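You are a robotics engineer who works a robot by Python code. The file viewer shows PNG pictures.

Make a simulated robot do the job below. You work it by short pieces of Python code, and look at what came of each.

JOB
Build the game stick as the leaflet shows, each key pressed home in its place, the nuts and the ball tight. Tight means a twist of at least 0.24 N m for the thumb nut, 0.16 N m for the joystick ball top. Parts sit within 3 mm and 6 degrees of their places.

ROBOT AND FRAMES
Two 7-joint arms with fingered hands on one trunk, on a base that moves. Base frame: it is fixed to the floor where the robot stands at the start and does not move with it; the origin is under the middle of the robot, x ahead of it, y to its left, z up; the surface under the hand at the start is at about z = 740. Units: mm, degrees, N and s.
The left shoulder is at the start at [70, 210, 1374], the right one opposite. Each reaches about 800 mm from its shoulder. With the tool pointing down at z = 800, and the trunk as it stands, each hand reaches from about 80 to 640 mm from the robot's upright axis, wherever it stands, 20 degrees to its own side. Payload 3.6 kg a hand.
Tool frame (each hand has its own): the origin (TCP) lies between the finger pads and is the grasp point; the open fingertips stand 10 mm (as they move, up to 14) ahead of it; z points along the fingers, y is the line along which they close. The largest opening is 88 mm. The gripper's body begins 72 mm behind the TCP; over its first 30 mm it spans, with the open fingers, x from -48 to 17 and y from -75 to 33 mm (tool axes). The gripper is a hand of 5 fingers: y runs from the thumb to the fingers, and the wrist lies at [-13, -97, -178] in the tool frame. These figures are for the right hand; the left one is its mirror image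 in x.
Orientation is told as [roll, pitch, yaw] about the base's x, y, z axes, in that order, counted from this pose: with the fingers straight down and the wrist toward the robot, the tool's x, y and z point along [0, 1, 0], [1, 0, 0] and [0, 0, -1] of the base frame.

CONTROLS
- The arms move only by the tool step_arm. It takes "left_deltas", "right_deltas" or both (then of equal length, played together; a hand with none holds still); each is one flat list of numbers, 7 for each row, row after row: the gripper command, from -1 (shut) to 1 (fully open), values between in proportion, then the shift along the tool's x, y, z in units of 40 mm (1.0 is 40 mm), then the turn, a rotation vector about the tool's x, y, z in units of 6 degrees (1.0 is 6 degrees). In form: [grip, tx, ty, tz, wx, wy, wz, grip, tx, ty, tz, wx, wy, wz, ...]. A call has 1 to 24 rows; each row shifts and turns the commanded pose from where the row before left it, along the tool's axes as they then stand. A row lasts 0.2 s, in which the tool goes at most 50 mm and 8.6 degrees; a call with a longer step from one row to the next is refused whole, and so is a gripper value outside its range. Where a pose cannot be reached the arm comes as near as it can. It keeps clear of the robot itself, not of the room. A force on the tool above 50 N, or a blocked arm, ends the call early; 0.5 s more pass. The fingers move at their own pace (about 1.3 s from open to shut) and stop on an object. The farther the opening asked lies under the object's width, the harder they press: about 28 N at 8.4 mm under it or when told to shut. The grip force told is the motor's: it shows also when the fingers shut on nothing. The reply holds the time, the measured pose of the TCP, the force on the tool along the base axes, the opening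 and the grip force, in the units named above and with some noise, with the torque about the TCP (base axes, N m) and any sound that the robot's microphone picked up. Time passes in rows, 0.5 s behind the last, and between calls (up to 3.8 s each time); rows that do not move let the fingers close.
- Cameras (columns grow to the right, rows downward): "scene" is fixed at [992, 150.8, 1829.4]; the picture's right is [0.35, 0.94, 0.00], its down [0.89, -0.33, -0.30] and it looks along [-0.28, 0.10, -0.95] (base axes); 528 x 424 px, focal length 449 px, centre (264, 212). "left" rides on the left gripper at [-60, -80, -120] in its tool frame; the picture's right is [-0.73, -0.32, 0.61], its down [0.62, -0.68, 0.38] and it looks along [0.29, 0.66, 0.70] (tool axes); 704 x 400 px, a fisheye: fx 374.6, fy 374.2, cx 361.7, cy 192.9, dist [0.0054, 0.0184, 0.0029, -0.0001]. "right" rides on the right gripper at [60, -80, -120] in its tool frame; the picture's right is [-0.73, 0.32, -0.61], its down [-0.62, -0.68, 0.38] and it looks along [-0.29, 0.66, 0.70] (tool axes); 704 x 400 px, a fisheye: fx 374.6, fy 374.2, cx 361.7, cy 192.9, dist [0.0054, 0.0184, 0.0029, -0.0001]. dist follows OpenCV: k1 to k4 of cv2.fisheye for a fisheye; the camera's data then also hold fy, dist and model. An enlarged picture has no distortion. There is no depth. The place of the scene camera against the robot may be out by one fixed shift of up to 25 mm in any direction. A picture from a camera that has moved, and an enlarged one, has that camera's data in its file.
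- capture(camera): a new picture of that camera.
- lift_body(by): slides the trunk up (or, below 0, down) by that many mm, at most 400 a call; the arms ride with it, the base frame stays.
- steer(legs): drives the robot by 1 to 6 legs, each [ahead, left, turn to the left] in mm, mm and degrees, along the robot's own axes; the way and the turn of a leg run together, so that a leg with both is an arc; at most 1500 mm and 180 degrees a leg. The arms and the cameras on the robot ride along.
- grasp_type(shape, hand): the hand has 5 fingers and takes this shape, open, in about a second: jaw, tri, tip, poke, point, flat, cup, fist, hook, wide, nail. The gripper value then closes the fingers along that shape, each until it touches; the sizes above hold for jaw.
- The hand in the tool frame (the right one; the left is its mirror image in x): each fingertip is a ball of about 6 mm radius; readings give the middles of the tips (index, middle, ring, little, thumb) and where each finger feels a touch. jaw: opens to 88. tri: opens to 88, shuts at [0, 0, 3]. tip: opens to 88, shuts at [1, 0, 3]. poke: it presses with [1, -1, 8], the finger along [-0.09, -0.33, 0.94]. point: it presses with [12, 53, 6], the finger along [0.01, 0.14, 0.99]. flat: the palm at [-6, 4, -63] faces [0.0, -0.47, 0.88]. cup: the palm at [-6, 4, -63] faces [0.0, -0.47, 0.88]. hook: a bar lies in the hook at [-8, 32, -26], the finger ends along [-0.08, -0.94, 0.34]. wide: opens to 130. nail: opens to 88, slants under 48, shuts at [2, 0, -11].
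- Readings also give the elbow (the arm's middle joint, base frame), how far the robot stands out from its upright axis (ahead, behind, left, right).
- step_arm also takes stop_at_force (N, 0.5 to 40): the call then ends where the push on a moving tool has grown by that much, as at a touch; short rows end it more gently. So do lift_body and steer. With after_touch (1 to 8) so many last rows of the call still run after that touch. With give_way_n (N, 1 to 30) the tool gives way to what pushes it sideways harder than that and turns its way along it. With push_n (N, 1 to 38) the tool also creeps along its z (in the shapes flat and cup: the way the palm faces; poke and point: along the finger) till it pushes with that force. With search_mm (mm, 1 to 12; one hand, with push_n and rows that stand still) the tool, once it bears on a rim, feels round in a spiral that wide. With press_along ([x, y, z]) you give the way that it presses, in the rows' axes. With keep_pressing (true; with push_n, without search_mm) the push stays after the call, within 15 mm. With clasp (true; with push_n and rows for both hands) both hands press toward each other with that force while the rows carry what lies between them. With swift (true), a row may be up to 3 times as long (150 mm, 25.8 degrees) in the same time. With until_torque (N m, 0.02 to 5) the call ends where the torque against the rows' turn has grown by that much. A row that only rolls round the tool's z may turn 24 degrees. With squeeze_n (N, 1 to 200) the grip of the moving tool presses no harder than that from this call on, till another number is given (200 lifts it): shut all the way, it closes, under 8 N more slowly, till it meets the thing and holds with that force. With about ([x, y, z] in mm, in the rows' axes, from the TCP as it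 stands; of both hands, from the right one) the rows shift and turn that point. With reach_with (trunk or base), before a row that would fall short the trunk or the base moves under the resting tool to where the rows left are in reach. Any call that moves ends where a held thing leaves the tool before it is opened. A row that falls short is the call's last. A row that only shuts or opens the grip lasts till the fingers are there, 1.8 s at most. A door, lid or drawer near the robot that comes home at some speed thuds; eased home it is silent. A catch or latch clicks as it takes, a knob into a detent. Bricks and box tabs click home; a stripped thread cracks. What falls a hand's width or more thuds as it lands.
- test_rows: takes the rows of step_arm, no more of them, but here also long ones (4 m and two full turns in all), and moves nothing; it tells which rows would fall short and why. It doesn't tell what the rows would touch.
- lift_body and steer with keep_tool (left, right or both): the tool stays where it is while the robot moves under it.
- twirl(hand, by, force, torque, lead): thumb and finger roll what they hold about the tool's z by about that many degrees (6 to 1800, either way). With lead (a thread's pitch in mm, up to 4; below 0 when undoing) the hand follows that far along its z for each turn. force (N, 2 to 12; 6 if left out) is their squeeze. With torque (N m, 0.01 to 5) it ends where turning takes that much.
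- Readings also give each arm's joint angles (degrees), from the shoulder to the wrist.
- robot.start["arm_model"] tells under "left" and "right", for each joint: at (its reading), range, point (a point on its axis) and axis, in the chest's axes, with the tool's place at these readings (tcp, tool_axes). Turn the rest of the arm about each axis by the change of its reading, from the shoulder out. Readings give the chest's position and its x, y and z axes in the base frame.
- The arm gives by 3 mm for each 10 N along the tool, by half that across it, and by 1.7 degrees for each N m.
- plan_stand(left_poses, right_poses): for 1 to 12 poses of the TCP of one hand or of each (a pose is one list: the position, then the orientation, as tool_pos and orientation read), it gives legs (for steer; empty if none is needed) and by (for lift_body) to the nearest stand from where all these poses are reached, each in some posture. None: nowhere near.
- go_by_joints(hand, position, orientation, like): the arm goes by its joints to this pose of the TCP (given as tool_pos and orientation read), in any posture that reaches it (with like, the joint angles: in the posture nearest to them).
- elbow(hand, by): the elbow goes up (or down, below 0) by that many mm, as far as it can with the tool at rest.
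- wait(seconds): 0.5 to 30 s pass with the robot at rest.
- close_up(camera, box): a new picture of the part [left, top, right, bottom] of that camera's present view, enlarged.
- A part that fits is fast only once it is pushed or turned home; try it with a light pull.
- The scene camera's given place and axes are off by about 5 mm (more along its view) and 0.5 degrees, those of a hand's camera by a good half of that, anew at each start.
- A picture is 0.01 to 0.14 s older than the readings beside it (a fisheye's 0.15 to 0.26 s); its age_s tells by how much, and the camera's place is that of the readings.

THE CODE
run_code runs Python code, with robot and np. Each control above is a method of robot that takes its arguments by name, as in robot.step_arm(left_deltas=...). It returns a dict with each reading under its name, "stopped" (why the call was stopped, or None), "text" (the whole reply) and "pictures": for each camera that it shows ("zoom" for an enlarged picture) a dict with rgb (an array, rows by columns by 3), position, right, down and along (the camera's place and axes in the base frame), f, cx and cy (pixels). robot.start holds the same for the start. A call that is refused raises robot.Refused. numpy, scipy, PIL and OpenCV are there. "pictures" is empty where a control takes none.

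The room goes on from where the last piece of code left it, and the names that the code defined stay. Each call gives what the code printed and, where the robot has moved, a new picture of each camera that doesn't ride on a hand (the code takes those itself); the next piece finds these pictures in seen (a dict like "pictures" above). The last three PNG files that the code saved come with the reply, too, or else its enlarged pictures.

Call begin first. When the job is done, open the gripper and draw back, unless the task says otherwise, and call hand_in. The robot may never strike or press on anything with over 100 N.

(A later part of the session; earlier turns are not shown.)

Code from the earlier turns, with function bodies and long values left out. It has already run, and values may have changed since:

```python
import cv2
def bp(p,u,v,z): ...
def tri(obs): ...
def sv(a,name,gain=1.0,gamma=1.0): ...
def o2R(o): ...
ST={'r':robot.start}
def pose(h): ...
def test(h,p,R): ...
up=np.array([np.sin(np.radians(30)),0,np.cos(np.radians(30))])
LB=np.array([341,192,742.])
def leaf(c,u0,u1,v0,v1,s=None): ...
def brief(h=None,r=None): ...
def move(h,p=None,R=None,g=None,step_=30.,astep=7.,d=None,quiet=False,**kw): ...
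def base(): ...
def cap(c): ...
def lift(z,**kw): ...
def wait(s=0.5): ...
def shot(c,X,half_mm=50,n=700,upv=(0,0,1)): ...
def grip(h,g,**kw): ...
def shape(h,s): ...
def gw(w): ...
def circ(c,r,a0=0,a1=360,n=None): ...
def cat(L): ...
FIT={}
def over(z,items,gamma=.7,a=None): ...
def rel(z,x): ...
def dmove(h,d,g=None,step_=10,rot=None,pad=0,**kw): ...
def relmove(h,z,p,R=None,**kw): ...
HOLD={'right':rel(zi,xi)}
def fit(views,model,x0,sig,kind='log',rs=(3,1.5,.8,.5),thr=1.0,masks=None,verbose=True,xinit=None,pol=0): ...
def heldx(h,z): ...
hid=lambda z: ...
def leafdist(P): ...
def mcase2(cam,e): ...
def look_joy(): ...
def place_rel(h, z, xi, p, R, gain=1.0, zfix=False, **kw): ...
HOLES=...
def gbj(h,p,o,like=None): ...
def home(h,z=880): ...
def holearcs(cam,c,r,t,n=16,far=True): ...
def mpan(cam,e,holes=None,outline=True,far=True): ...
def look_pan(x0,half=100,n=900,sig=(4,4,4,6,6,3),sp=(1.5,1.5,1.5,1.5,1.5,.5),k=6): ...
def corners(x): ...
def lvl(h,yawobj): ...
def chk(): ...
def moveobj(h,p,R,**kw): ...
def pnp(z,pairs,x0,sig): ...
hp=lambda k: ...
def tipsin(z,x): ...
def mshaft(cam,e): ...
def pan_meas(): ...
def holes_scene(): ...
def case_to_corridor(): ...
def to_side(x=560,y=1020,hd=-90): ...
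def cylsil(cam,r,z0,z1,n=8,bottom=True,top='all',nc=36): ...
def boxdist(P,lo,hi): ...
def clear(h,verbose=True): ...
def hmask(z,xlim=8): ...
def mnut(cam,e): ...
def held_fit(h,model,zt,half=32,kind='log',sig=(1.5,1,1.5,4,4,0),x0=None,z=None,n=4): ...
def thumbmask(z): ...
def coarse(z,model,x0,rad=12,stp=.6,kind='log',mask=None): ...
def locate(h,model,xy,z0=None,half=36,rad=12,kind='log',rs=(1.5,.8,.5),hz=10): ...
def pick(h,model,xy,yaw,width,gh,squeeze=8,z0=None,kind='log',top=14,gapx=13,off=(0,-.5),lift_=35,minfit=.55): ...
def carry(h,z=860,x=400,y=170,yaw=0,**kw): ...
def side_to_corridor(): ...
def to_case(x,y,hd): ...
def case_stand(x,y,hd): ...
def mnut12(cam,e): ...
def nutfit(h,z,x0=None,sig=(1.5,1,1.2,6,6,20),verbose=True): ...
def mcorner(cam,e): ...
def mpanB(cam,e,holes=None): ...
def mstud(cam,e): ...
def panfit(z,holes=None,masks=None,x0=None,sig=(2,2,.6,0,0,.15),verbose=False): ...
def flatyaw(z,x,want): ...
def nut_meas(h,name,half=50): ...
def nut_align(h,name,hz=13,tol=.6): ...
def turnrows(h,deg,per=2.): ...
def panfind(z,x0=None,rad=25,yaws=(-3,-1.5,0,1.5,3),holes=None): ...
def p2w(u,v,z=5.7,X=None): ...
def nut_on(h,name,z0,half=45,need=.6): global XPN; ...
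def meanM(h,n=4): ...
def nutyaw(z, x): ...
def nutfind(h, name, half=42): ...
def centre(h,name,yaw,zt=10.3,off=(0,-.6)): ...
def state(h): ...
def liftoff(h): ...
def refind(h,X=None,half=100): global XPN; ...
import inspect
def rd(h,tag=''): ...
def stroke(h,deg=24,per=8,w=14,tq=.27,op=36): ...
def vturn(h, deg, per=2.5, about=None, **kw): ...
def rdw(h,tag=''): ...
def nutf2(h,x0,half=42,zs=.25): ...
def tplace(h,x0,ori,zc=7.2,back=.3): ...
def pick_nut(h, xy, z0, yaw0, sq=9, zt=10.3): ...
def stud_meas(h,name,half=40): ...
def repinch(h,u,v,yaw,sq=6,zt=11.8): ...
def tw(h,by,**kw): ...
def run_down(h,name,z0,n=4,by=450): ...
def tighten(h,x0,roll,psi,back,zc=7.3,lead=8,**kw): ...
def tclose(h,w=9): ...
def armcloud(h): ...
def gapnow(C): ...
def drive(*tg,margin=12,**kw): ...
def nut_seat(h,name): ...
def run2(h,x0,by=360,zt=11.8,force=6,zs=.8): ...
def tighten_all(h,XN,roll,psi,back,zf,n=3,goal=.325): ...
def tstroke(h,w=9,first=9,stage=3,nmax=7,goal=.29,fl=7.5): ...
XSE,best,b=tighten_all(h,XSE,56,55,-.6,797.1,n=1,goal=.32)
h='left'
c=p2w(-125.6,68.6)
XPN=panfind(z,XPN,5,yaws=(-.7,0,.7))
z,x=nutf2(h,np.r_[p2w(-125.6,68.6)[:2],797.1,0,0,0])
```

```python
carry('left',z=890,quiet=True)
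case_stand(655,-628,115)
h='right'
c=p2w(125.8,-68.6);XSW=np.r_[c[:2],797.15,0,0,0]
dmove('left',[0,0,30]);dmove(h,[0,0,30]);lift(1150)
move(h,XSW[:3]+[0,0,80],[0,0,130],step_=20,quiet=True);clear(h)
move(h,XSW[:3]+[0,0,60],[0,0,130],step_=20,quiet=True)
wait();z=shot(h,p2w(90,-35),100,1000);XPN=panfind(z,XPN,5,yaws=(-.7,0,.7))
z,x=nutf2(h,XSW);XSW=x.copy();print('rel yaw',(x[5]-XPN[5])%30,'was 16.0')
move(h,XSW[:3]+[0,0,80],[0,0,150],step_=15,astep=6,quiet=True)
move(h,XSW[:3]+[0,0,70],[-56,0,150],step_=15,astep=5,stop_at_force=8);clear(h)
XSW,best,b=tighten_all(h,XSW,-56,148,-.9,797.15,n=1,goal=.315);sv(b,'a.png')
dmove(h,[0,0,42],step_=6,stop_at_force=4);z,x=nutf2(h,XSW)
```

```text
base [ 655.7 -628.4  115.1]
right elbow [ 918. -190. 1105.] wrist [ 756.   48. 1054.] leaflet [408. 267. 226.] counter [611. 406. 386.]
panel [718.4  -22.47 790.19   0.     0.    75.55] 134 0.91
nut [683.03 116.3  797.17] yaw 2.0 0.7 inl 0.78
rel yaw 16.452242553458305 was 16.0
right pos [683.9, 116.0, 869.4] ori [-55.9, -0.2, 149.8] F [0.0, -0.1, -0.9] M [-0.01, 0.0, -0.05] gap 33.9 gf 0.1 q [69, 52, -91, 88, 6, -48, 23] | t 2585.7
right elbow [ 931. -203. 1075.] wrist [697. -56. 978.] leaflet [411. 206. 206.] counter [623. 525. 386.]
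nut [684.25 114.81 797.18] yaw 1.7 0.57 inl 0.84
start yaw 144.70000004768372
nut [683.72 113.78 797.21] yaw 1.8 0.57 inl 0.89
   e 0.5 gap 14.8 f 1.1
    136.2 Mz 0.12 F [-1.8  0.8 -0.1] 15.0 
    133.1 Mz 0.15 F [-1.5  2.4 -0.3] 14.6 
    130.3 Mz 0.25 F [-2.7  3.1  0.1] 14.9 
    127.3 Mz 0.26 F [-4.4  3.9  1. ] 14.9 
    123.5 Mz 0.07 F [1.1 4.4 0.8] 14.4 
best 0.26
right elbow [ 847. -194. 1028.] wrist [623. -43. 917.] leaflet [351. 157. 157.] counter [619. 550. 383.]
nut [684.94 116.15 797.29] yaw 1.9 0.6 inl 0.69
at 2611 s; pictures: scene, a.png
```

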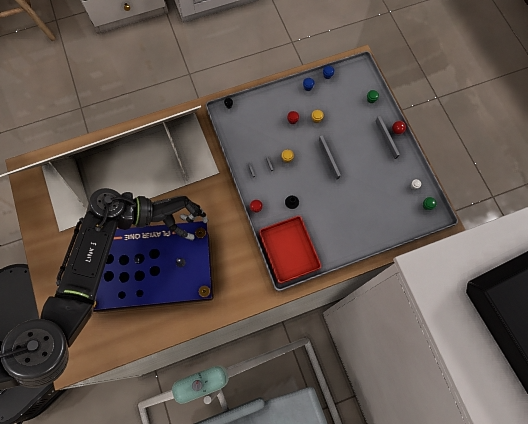

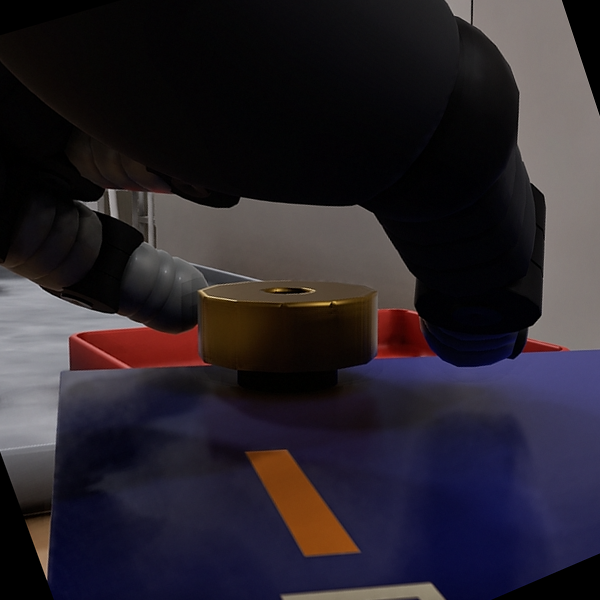

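```python
_tc0=tclose if '_tc0' not in globals() else _tc0
def tclose(h,w=9):
    ok=_tc0(h,w)
    if ok and ST['r'][h+'_gripper_force']<26.5:
        grip(h,gw(max(3,min(w-3.2,ST['r'][h+'_finger_gap']-10))));print('   firmer',ST['r'][h+'_finger_gap'],ST['r'][h+'_gripper_force'])
    return ok
h='right'
grip(h,gw(60));grip(h,gw(36));print(ST['r'][h+'_finger_gap'])
XSW,best,b=tighten_all(h,XSW,-56,148,-.7,797.15,n=1,goal=.315);sv(b,'a.png')
dmove(h,[0,0,42],step_=6,stop_at_force=4);z,x=nutf2(h,XSW)
```

```text
34.2
nut [683.8  115.55 797.19] yaw 1.6 0.56 inl 0.79
start yaw 144.60000002384186
nut [683.5  115.6  797.26] yaw 1.6 0.57 inl 0.82
   e -0.7 gap 16.7 f 4.2
   e -0.1 gap 17.6 f -0.5
    135.9 Mz 0.09 F [ 2.2 -2.8 -0.3] 17.5 
    133.2 Mz 0.14 F [ 1.2 -1.4  0.4] 17.5 
    130.3 Mz 0.16 F [ 2.1 -2.   1. ] 17.2 
    127.2 Mz 0.26 F [ 1.3 -1.3  0.2] 17.7 
    124.3 Mz 0.31 F [2.4 0.4 0.7] 17.2 
   mean 0.313 [2.1  0.17 0.21]
    121.3 Mz 0.33 F [2.9 0.2 1.9] 17.5 
   mean 0.327 [2.1  0.17 1.07]
best 0.32666666666666666
right elbow [ 835. -198. 1021.] wrist [610. -42. 917.] leaflet [341. 146. 146.] counter [624. 557. 389.]
nut [683.85 113.84 797.36] yaw 28.3 0.58 inl 0.89
at 2644 s; pictures: scene, a.png
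```

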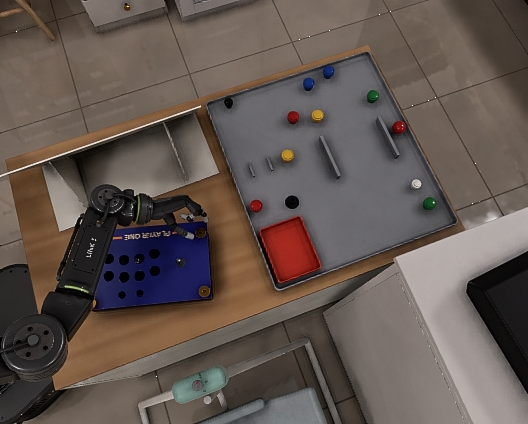

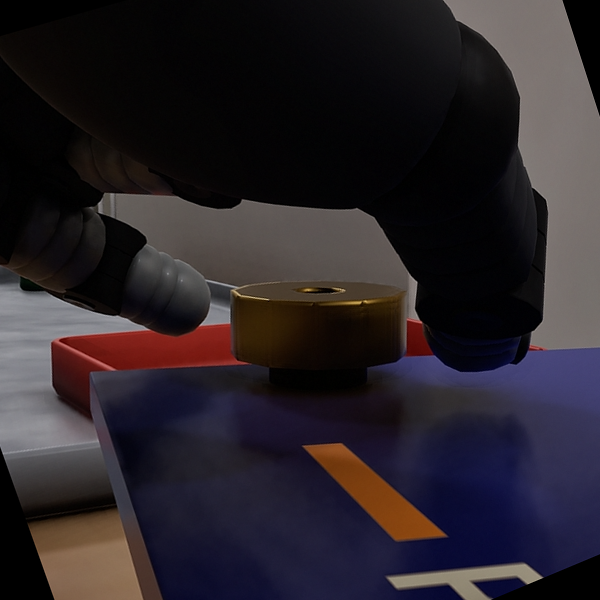

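```python
h='right'
dmove(h,[0,0,30],step_=10)
move(h,XSW[:3]+[0,-20,90],[0,0,120],step_=12,astep=5,quiet=True)
lift(1200)
for k in ('right','left'):carry(k,z=890,quiet=True)
brief()
def goto_tray(x,y):
    case_to_corridor();drive((-180,-760,0),(-180,y,0),quiet=True);drive((x,y,0))
goto_tray(-40,520);clear('left');clear('right')
h='right'
move(h,[440,425,830],[0,0,10],step_=20);clear(h)
wait();z=shot(h,[459,430,758],40,900);sv(z['rgb'],'a.png');ZK=[z]
```

```text
left pos [330.7, -337.3, 891.0] ori [0.1, -0.4, 115.1] F [-0.8, 0.3, 0.1] M [0.01, 0.0, 0.04] gap 36.0 gf 0.1 q [61, 59, -91, 138, 23, -79, 86] | t 2652.6
right pos [638.4, -191.7, 891.6] ori [0.0, -0.2, 115.3] F [0.5, -0.5, 0.9] M [-0.03, 0.0, -0.03] gap 36.0 gf 0.0 q [48, 60, -76, 138, 23, -80, 78] | t 2652.6
base [-40.8 528.2   0. ] t 2672.8
left elbow [ 186.  983. 1112.] wrist [ 258.  703. 1069.] leaflet [737. 563. 503.] counter [736. 662. 563.]
right elbow [ 167.   62. 1088.] wrist [ 261.  338. 1070.] leaflet [324. 268. 170.] counter [835. 664. 565.]
right pos [439.3, 425.0, 830.2] ori [-0.2, 0.1, 9.8] F [-1.1, -0.3, -0.8] M [0.01, 0.03, -0.01] gap 36.0 gf 0.1 q [49, 41, -79, 113, 22, -69, 67] | t 2674.7
right elbow [ 223.  133. 1044.] wrist [ 344.  397. 1009.] leaflet [253. 205. 224.] counter [754. 577. 483.]
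at 2675 s; pictures: scene, a.png
```

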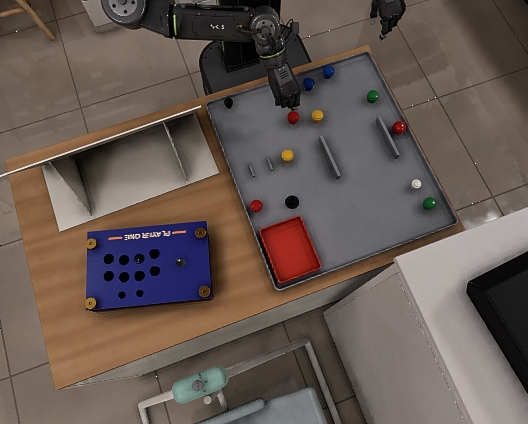

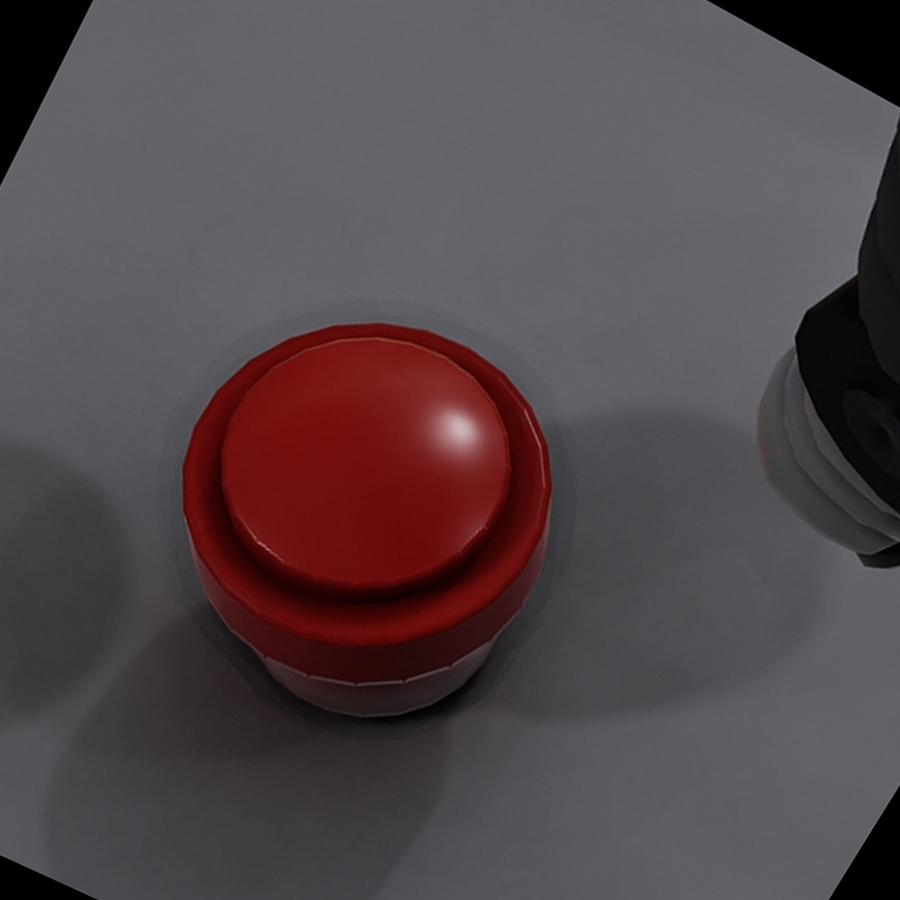

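```python
h='right'
move(h,[450,440,805],[-40,0,20],step_=10,astep=5,stop_at_force=4);clear(h)
wait();z=shot(h,[457,433,758],30,900);ZK.append(z);sv(z['rgb'],'a.png');print(z['position'])
```

```text
(views, model, x0, sig, kind='log', rs=(3, 1.5, 0.8, 0.5), thr=1.0, masks=None, verbose=True, xinit=None, pol=0)
right pos [451.0, 438.4, 805.6] ori [-39.4, 0.1, 19.8] F [0.0, 0.1, 0.9] M [0.0, 0.0, -0.05] gap 36.0 gf 0.0 q [87, 5, -137, 100, 33, -81, 89] | t 2677.7
right elbow [ 336.  306. 1166.] wrist [323. 505. 951.] leaflet [252. 250. 256.] counter [602. 590. 471.]
[338.   524.88 861.79]
at 2678 s; pictures: scene, a.png
```

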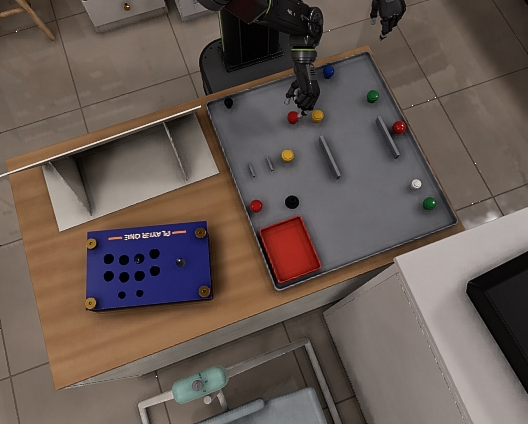

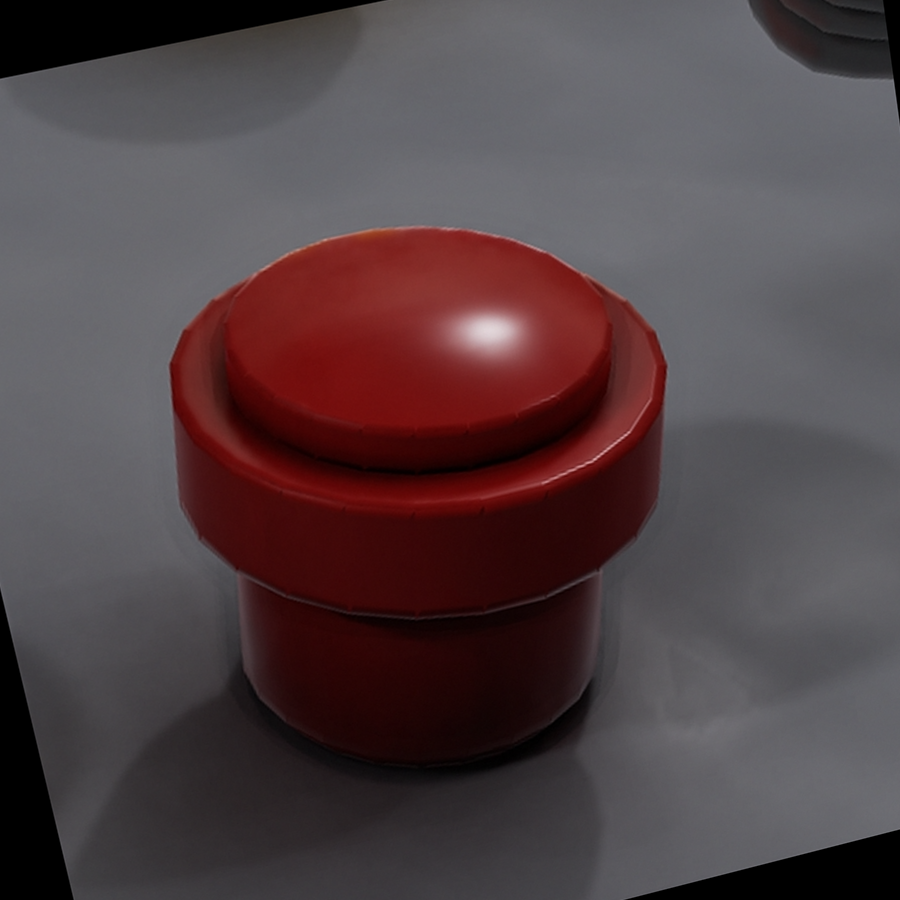

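```python
def hid(P,cam,r,z0,z1):
    # is the ray from P to the camera blocked by the cylinder?
    m=np.zeros(len(P),bool)
    for zz in np.linspace(z0,z1,5):
        t=(zz-P[:,2])/(cam[2]-P[:,2]);Q=P+(cam-P)*t[:,None];m|=(t>1e-4)&(np.hypot(Q[:,0],Q[:,1])<r)
    return m
KEY=[12,16,16,24,12.3,27]
def mkey_(cam,e):
    rb,rf,z1,z2,rc,z3=e;a=np.degrees(np.arctan2(cam[1],cam[0]))
    P1,T1=cat(cylsil(cam,rf,z1,z2,7,top=None)+[circ([0,0,z2-.2],rf-.15,a+90,a+270,24)])
    P2,T2=cat(cylsil(cam,rb,1,z1,8,bottom=False,top=None)+[circ([0,0,.5],rb-.3,a-75,a+75,16)])
    P3,T3=circ([0,0,z3],rc,n=36)
    c0=np.array(cam,float)
    # visibility is judged with the nominal sizes, so that the number of points stays fixed in a fit
    return [(P1,T1),(P2,T2),(P3,T3)]
def mk_model(nom):
    def m(cam,e):
        L=mkey_(cam,e if len(e) else nom);N=mkey_(cam,nom);rb,rf,z1,z2,rc,z3=nom
        k1=~hid(N[0][0],cam,rc+.5,z2,z3+.5);k2=~hid(N[1][0],cam,rf+.5,z1,z2)
        return cat([(L[0][0][k1],L[0][1][k1]),(L[1][0][k2],L[1][1][k2]),L[2]])
    return m
X=tri([(ZK[0],(367,462)),(ZK[1],(418,330))]) if False else None
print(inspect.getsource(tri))
for z,q in zip(ZK,[(367,465),(418,332)]):print(bp(z,np.array([q]),772.5))
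```

```text
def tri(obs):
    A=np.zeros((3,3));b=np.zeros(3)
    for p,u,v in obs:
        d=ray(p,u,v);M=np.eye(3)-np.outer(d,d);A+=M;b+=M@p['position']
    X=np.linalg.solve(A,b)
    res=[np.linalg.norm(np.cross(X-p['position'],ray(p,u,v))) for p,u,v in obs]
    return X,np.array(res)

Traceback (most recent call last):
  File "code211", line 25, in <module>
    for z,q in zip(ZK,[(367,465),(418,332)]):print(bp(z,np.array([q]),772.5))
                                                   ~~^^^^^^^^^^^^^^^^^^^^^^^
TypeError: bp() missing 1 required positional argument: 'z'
at 2678 s; pictures: none, as the robot has not moved
```

```python
X,res=tri([(ZK[0],367,467),(ZK[1],418,336)]);print(X,res)
nom=[12,16,16,24,12.3,27];m=mk_model(nom)
x=np.r_[X[:2],X[2]-27,0,0,0,nom]
for it in range(2):
    x=fit(ZK,m,x,[2,2,2,0,0,0,1,1,2,2,1,2],rs=(2.5,1.5,.8,.4))
print(x,FIT['inl'])
sv(np.hstack([over(z,[(m,x)],gamma=.6) for z in ZK]),'a.png')
```

```text
[451.73 439.67 772.22] [0.1 0.1]
fit [452.13 439.65 746.51   0.     0.     0.    11.6   15.19  15.47  23.99  11.79  26.49] inl 164/204 sd [0.16 0.1  0.35 0.17 0.11 0.4  0.45 0.08 0.35]
fit [452.1  439.65 746.6    0.     0.     0.    11.6   15.15  15.35  24.01  11.79  26.42] inl 166/204 sd [0.16 0.1  0.36 0.18 0.11 0.4  0.46 0.09 0.35]
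[452.1  439.65 746.6    0.     0.     0.    11.6   15.15  15.35  24.01  11.79  26.42] 0.8137254901960784
at 2678 s; pictures: a.png
```

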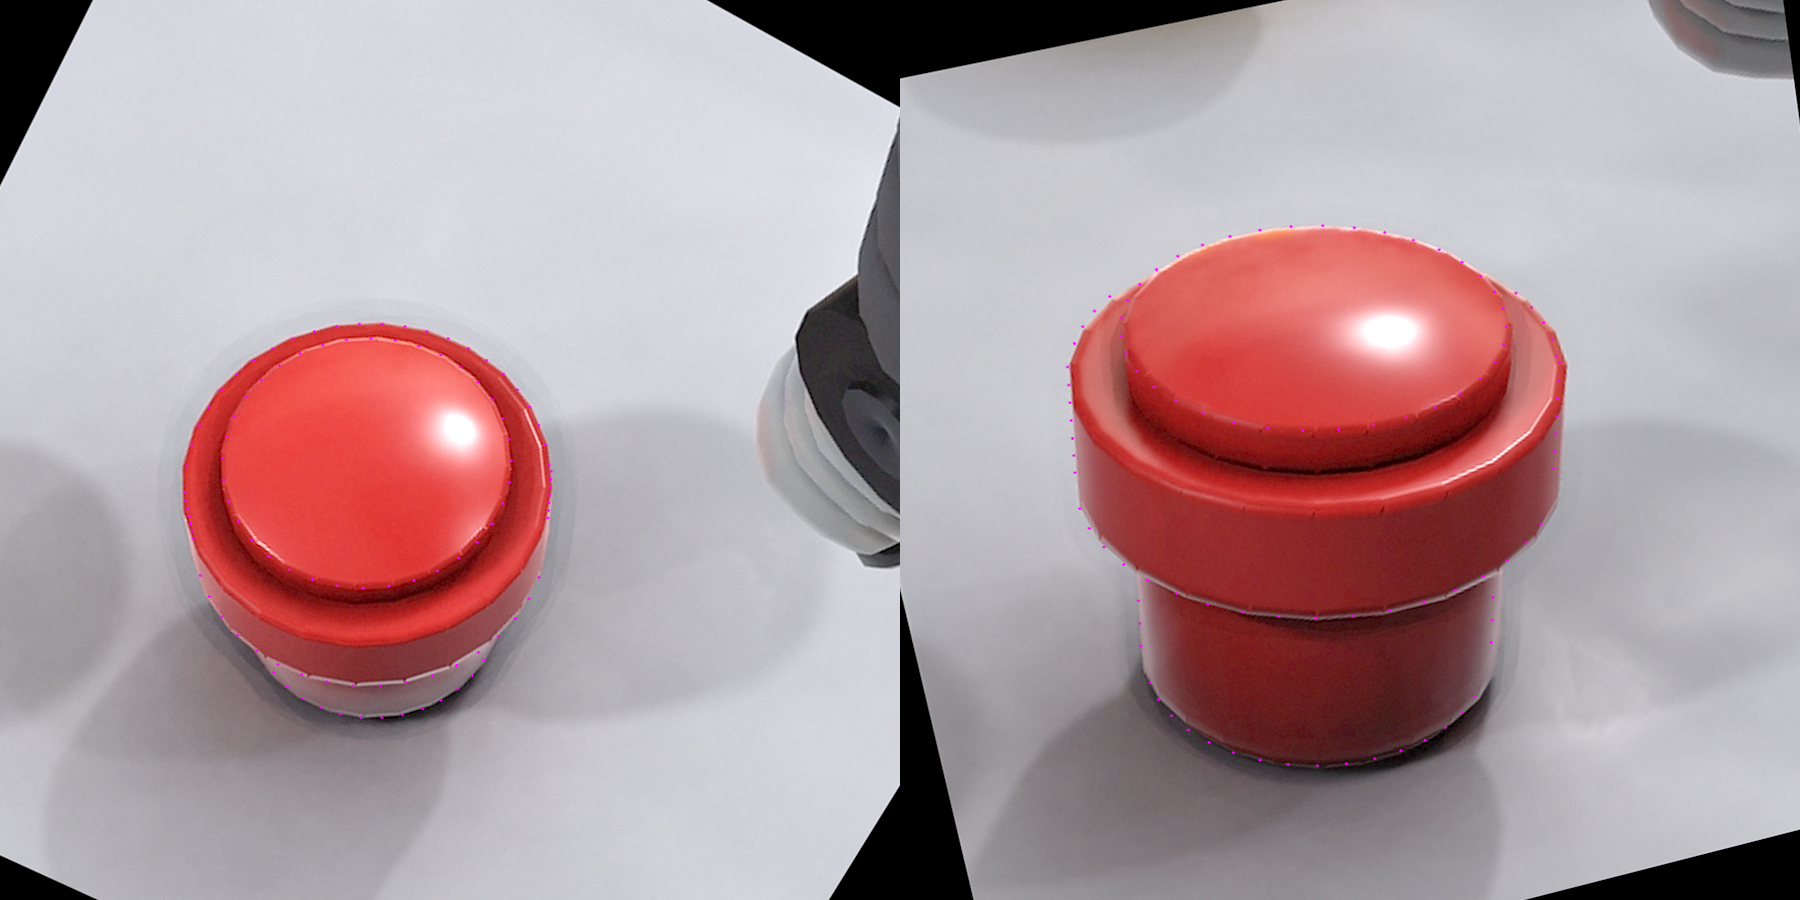

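```python
KEY=[11.6,15.1,15.5,23.8,11.8,26.4];mkey=mk_model(KEY);ZT2=746.4
def kfit(h,x0,model,half=36,rad=0,sig=(2,2,.5,0,0,0),hz=14,kind='log'):
    wait();z=shot(h,np.array(x0[:3])+[0,0,hz],half,800);xs=np.array(x0,float)
    if rad:xs=coarse(z,model,xs,rad,.6,kind=kind)
    x=fit(z,model,xs,sig,rs=(1.5,.8,.5),masks=[thumbmask(z)],verbose=False,kind=kind)
    print('part',x[:3],'inl',round(FIT['inl'],2));return z,x
def hfit(h,model,x0=None,hz=14,sig=(1.5,1.5,1.2,5,5,0),z=None,kind='log',quiet=False):
    if z is None:
        wait();p,R=pose(h);z=shot(h,p+R@(HOLD[h][0]-[0,0,hz]),34,800)
    x0=heldx(h,z) if x0 is None else x0;x0=np.array(x0,float);best=None
    for tl in([0,0],[4,0],[-4,0],[0,4],[0,-4]):
        xs=x0.copy();xs[3:5]+=tl;xs[0]-=np.radians(tl[1])*20;xs[1]+=np.radians(tl[0])*20
        x=fit(z,model,x0,sig,rs=(2,1.2,.7,.4),masks=[thumbmask(z)],xinit=xs,verbose=False,kind=kind)
        if best is None or FIT['n']>best[0]:best=(FIT['n'],x,dict(FIT))
    x=best[1];FIT.update(best[2]);HOLD[h]=rel(z,x)
    if not quiet:print('held',HOLD[h][0],'tilt',x[3:5],'inl',round(FIT['inl'],2))
    return z,x
def pick_part(h,xy,yaw,model,width,gh,top,sh='tri',sq=6,z0=None,minfit=.5,kind='log',off=(0,0),gapx=14):
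    z0=ZT2 if z0 is None else z0;zt=gh+2.6;hov=max(top+9+8,zt+16);Rt=o2R([0,0,yaw]);o=-Rt@np.r_[off,0]
    move(h,[xy[0],xy[1],max(z0+hov+30,825)],Rt,step_=20,quiet=True);clear(h,False)
    if ST['r'][h+'_shape']!=sh:shape(h,sh)
    grip(h,gw(width+gapx))
    x=np.r_[xy[:2],z0,0,0,0];z,x=kfit(h,x,model,half=45,rad=15,hz=top/2,kind=kind)
    if FIT['inl']<minfit:sv(over(z,[(model,x)],gamma=.6),'a.png');raise RuntimeError('poor fit')
    for it in range(3):
        relmove(h,z,x[:3]+o+[0,0,hov],Rt,step_=8,pad=1,stop_at_force=3)
        x[2]=z0;z,x=kfit(h,x,model,rad=3,hz=top/2,kind=kind);d=x[:3]+o-z['tp']
        if np.hypot(*d[:2])<1.6:break
    a=over(z,[(model,x)],gamma=.6)
    if FIT['inl']<minfit:sv(a,'a.png');raise RuntimeError('poor fit')
    r=relmove(h,z,x[:3]+o+[0,0,zt],Rt,step_=3,stop_at_force=2,pad=1)
    if r['stopped']:rdw(h,'touch')
    for it in range(3):
        x[2]=z0;z,x=kfit(h,x,model,hz=top/2,kind=kind,sig=(2,2,.3,0,0,0));d=x[:3]+o+[0,0,zt]-z['tp'];print(' d',d)
        if np.hypot(*d[:2])<1.2 and abs(d[2])<1.1:break
        dmove(h,d*.9,step_=3,stop_at_force=2,pad=1)
    HOLD[h]=rel(z,x)
    grip(h,-1,squeeze_n=sq);rdw(h,'shut')
    dmove(h,[0,0,8],step_=2);dmove(h,[0,0,32],step_=10);rdw(h,'up')
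    z,x=hfit(h,model,hz=top/2,kind=kind)
    return np.hstack([a,over(z,[(model,x)],gamma=.6)])
h='right'
move(h,[445,435,830],[0,0,10],step_=10,astep=5,quiet=True);brief(h)
a=pick_part(h,[452.1,439.6],10,mkey,30.2,19.7,28.5);sv(a,'a.png')
```

```text
right pos [445.1, 435.0, 828.0] ori [-0.4, 0.0, 9.9] F [-0.3, -0.2, -0.3] M [0.03, -0.01, 0.02] gap 36.0 gf 0.1 q [86, 32, -124, 111, 27, -56, 99] | t 2680.6
part [453.32 439.   746.92] inl 0.77
part [453.26 439.44 746.46] inl 0.91
part [454.15 438.87 746.71] inl 0.9
part [453.52 439.01 746.44] inl 0.9
 d [0.32 0.45 0.26]
shut p [453.1, 438.1, 768.9] o [0.1, 0.0, 10.1] F [-0.3  0.3 -0.1] M [-0.02, 0.02, 0.0] gap 23.7 6.4 [[8.6, 16.7, 2.9], [-0.2, -20.0, 2.3]] [[5.5, 14.1, 3.3], [-5.8, 12.9, 3.3], [0.8, -16.3, 3.0]]  
up p [451.5, 439.8, 810.1] o [0.0, -0.1, 10.1] F [-0.2 -0.6  0. ] M [0.0, 0.0, 0.06] gap 23.2 6.1 [[8.6, 16.7, 2.9], [-0.2, -20.0, 2.3]] [[5.8, 14.8, 3.2], [-6.3, 13.4, 3.2], [1.1, -16.1, 2.9]]  
held [ 0.93 -0.48 22.24] tilt [ 1.3 -0.9] inl 0.92
at 2695 s; pictures: scene, a.png
```

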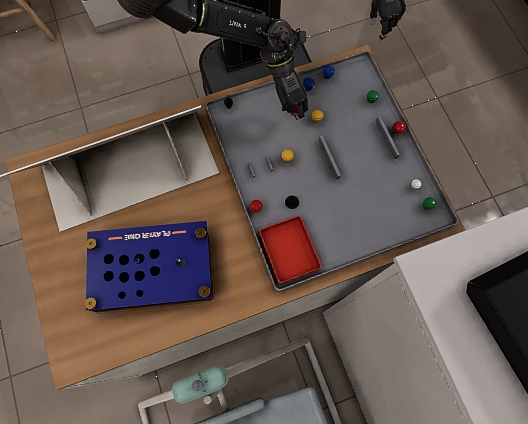

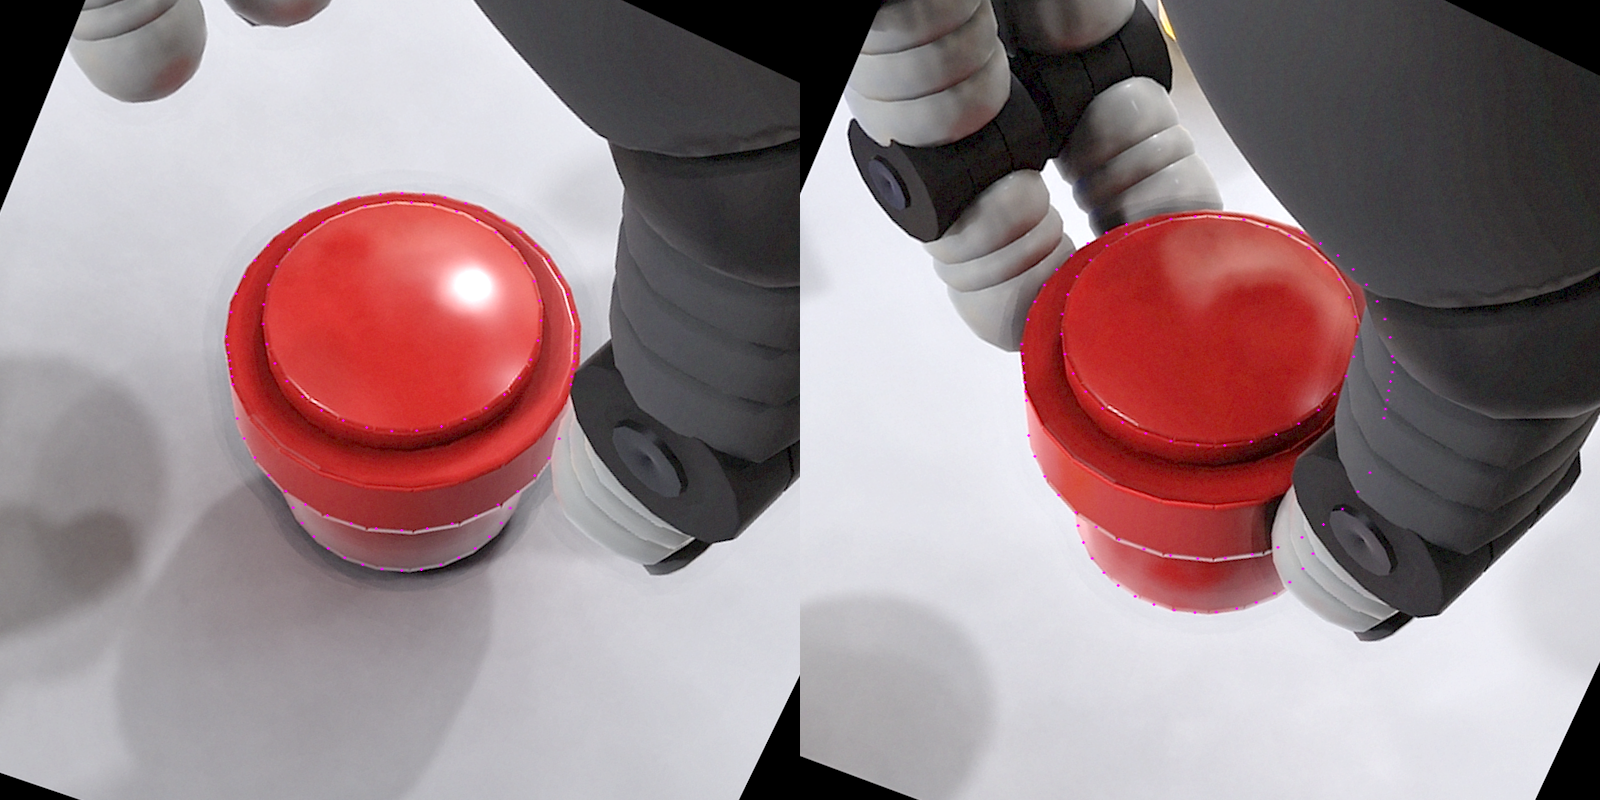

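```python
dmove('right',[0,0,40],step_=15);carry('right',z=890,y=215,step_=20,quiet=True);clear('right')
b=base();drive((b[0],470+0,0)) if False else None
h='left'
a=pick_part(h,[470,503],-15,mkey,30.2,19.7,28.5);sv(a,'a.png');clear(h);rdw('right')
```

```text
right elbow [ 179.   45. 1188.] wrist [ 261.  299. 1068.] leaflet [363. 256. 133.] counter [839. 670. 573.]
part [471.05 500.51 746.82] inl 0.85
part [470.56 500.17 746.71] inl 0.91
part [470.98 499.71 746.61] inl 0.9
part [470.75 500.72 746.46] inl 0.85
 d [-0.22  0.61 -0.87]
shut p [471.0, 500.5, 770.1] o [0.2, 0.2, -15.0] F [-0.1 -0.1  0. ] M [0.0, -0.01, 0.01] gap 24.1 5.8 [[-7.2, 17.8, 3.5], [-0.1, -19.0, 1.2]] [[-6.0, 13.9, 2.9], [6.6, 14.4, 2.8], [0.1, -15.8, 2.8]]  
up p [470.7, 500.4, 810.3] o [0.2, 0.2, -15.0] F [-0.1 -0.3 -0.5] M [-0.02, -0.02, 0.03] gap 24.6 6.4 [[-6.8, 17.1, 2.8], [-0.1, -20.4, 1.6]] [[-5.9, 14.2, 3.6], [6.5, 15.3, 3.2], [0.3, -14.8, 1.4]]  
held [ 0.67 -0.48 23.6 ] tilt [ 0.93 -0.93] inl 0.95
left elbow [ 290.  808. 1053.] wrist [380. 537. 987.] leaflet [647. 356. 318.] counter [630. 540. 450.]
 p [358.6, 309.9, 889.5] o [-0.4, -0.1, 0.0] F [ 0.3 -0.2  0. ] M [0.02, -0.02, -0.01] gap 23.1 5.9 [[6.6, 16.6, 3.9], [-0.2, -20.0, 2.3]] [[5.3, 14.5, 3.3], [-5.8, 14.8, 3.2], [1.3, -15.0, 2.6]]
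at 2717 s; pictures: scene, a.png
```

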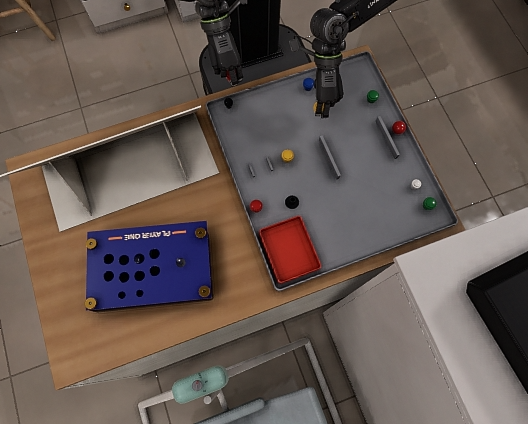

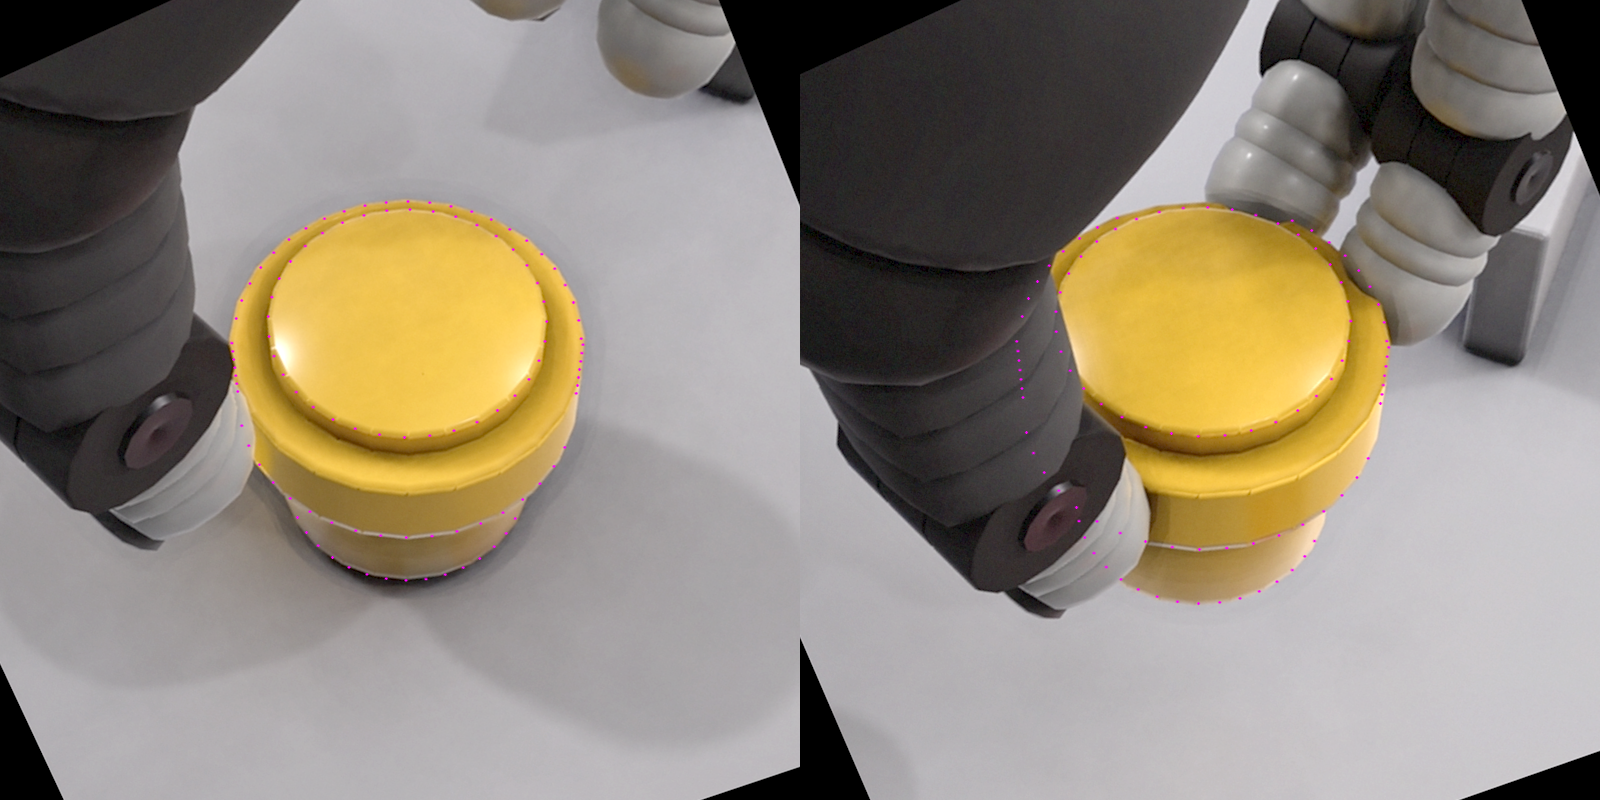

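```python
dmove('left',[0,0,50],step_=15);carry('left',z=890,step_=20,quiet=True);carry('right',z=890,step_=20,quiet=True)
drive((-180,520,0),quiet=True);drive((-180,-50,0))
wait()
ims=[]
for c in ('left','right'):
    P=cap(c);ims.append(P['rgb'])
sv(np.vstack(ims),'a.png')
import glob,os;print([f for f in sorted(glob.glob('*.png')) if not f[0].isdigit()]);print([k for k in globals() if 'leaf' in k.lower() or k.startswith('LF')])
```

```text
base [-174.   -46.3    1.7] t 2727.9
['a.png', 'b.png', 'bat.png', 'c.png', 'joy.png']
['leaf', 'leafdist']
at 2728 s; pictures: scene, a.png
```

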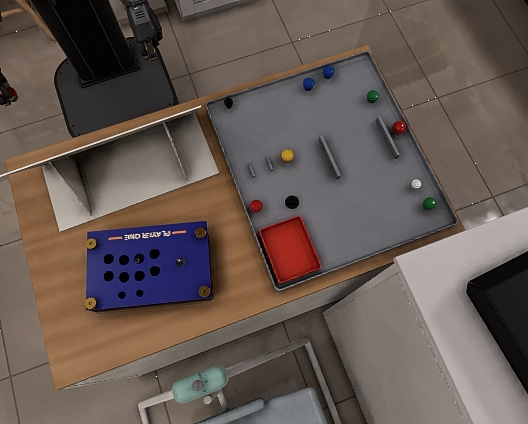

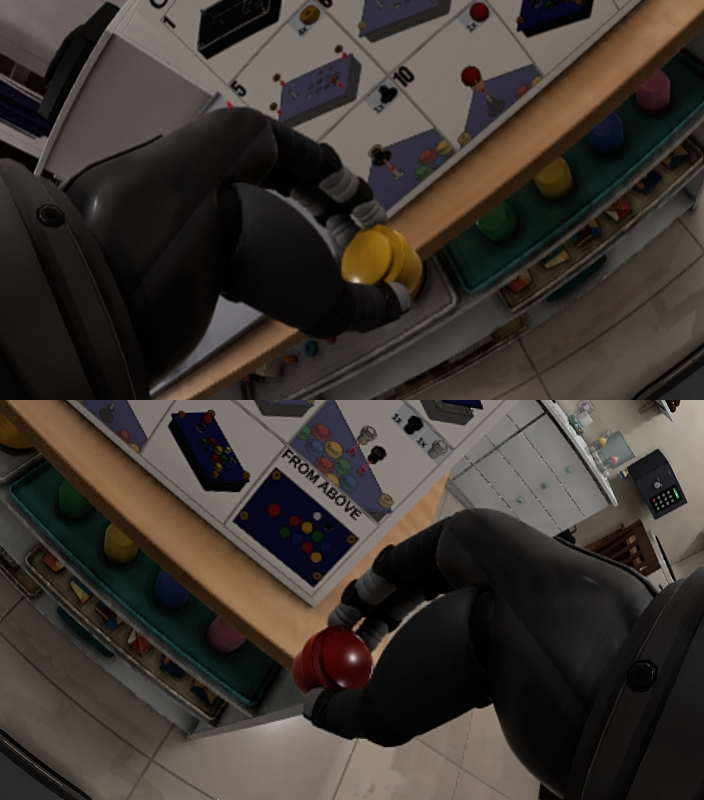

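```python
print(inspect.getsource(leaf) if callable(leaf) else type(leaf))
LP=lambda b,a:LB+a*up+b*np.array([0,-1.,0])
z1=shot('right',LP(355,95),95,900,upv=up);z2=shot('left',LP(105,55),110,900,upv=up)
sv(np.hstack([over(z1,[],gamma=.6),over(z2,[],gamma=.6)]),'a.png')
```

```text
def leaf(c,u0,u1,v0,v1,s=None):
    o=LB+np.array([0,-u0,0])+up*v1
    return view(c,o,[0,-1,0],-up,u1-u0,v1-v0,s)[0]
at 2728 s; pictures: a.png
```

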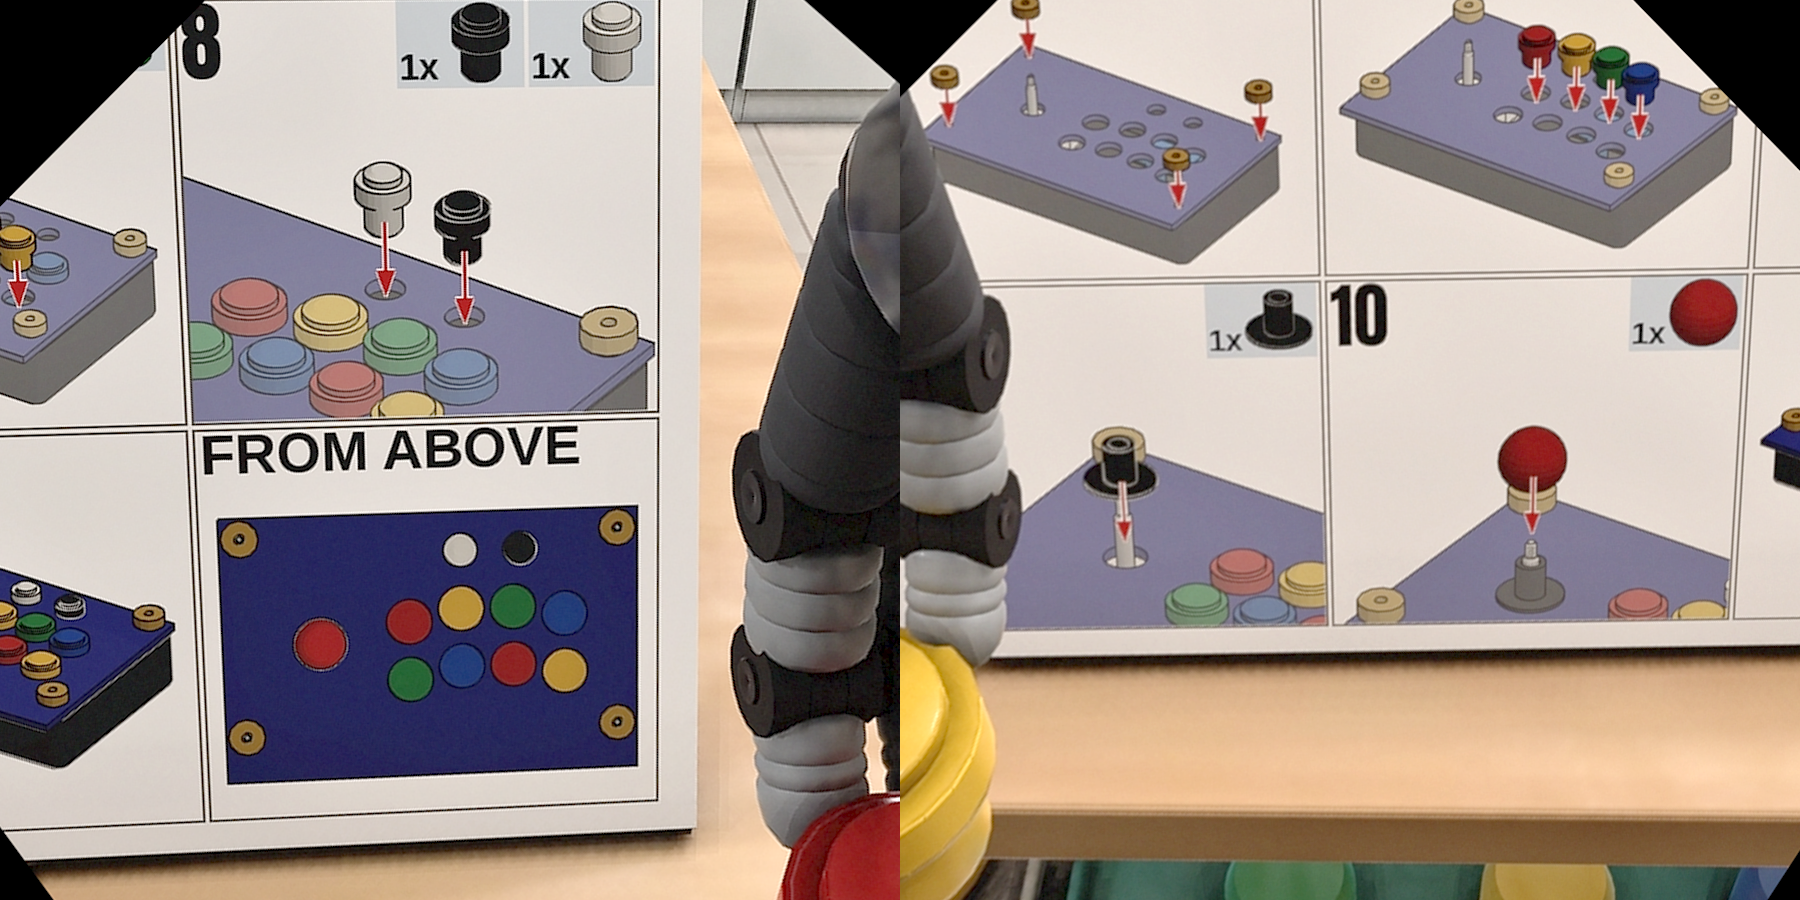

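```python
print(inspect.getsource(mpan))
drive((-180,-760,0),(200,-800,0),quiet=True);case_stand(745,-615,100);rdw('left');rdw('right');clear('left');clear('right')
FREE=list(HOLES.keys());print(HOLES)
h='right'
c=p2w(*HOLES['r1'][:2])
move(h,[c[0],c[1],880],[0,0,108],step_=20,quiet=True);clear(h)
move(h,[c[0],c[1],848],[0,0,108],step_=10,quiet=True)
wait();z=shot(h,p2w(0,0),90,1000);XPN=panfind(z,XPN,6,yaws=(-.7,0,.7));a=over(z,[(mpanB,XPN)],gamma=.6)
z,x=hfit(h,mkey);sv(np.hstack([cv2.resize(a,(800,800)),over(z,[(mkey,x)],gamma=.6)]),'a.png')
```

```text
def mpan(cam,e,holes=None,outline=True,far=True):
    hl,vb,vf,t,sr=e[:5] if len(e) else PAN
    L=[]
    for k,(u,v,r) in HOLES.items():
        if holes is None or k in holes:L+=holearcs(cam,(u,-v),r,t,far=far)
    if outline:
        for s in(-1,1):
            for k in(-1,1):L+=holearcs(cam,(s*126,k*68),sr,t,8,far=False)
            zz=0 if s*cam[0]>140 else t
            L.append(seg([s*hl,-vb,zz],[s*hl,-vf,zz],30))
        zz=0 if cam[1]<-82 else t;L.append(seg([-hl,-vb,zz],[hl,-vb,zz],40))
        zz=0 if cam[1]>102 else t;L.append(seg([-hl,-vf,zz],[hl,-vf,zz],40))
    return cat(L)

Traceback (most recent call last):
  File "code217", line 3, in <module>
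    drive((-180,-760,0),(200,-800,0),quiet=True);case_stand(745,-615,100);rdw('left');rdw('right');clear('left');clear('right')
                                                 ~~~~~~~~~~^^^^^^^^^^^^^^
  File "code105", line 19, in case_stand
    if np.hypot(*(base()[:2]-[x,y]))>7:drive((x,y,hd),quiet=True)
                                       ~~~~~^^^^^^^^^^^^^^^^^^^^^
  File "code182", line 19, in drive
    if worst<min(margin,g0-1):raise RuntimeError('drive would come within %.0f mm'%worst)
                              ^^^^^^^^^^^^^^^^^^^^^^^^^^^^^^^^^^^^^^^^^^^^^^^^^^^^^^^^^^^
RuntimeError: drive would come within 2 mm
at 2745 s; pictures: scene
```

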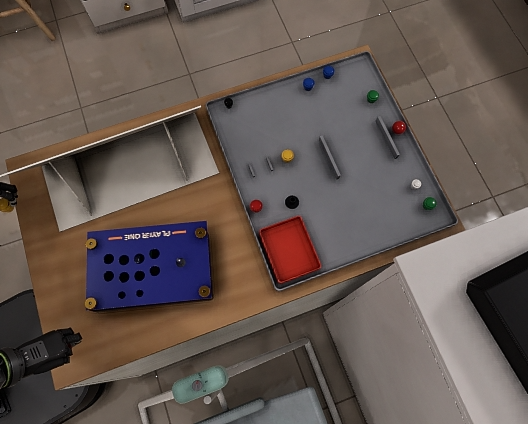

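```python
print(base(),gapnow(armcloud('left')));rdw('left')
drive((745,-680,100),quiet=True);drive((720,-680,112),quiet=True);drive((715,-630,112));print(gapnow(armcloud('left')))
rdw('left');rdw('right')
FREE=list(HOLES.keys());print(HOLES)
h='right'
c=p2w(*HOLES['r1'][:2])
move(h,[c[0],c[1],880],[0,0,108],step_=20,quiet=True);clear(h)
move(h,[c[0],c[1],848],[0,0,108],step_=10,quiet=True)
wait();z=shot(h,p2w(0,0),90,1000);XPN=panfind(z,XPN,6,yaws=(-.7,0,.7));a=over(z,[(mpanB,XPN)],gamma=.6)
z,x=hfit(h,mkey);sv(np.hstack([cv2.resize(a,(800,800)),over(z,[(mkey,x)],gamma=.6)]),'a.png')
```

```text
[ 742.3 -627.2  100.1] 11.613635362867967
 p [501.3, -265.7, 887.1] o [-0.3, -0.4, 99.9] F [-0.3 -0.3 -0.9] M [-0.02, 0.05, -0.03] gap 23.0 6.3 [[-6.8, 17.1, 2.8], [0.0, -18.4, 2.9]] [[-6.8, 13.9, 3.0], [6.0, 14.5, 2.7], [0.1, -14.5, 3.1]]  
base [ 711.  -626.6  111.9] t 2749.8
68.54021041475819
 p [402.6, -322.0, 886.3] o [-0.2, -0.4, 111.6] F [-0.1 -0.4 -1.1] M [-0.02, 0.03, 0.0] gap 23.4 6.2 [[-6.8, 17.1, 2.8], [-1.4, -19.1, 3.4]] [[-6.6, 14.1, 4.3], [5.2, 14.8, 2.7], [-1.0, -15.4, 3.2]]  
 p [716.2, -195.0, 892.1] o [0.3, 0.0, 111.7] F [1.1 0.7 0.4] M [-0.02, -0.02, 0.04] gap 22.9 5.9 [[6.6, 16.6, 3.9], [-0.2, -20.0, 2.3]] [[6.1, 14.0, 2.4], [-6.1, 14.3, 2.1], [0.8, -16.0, 3.5]]  
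{'js': (75, -5, 10.8), 'r1': (15, 8, 12.1), 'y1': (-20, 16, 12.1), 'g1': (-55, 16, 12.1), 'b1': (-90, 10, 12.1), 'g2': (15, -32, 12.1), 'b2': (-20, -24, 12.1), 'r2': (-55, -24, 12.1), 'y2': (-90, -30, 12.1), 'wh': (-20, 56, 8.2), 'bk': (-60, 56, 8.2)}
right elbow [1016. -205. 1184.] wrist [ 775. -100. 1056.] leaflet [503. 286. 262.] counter [636. 540. 472.]
panel [718.85 -23.34 790.09   0.     0.    75.48] 263 0.85
held [ 0.68 -0.49 22.18] tilt [0.35 0.69] inl 0.92
at 2755 s; pictures: scene, a.png
```

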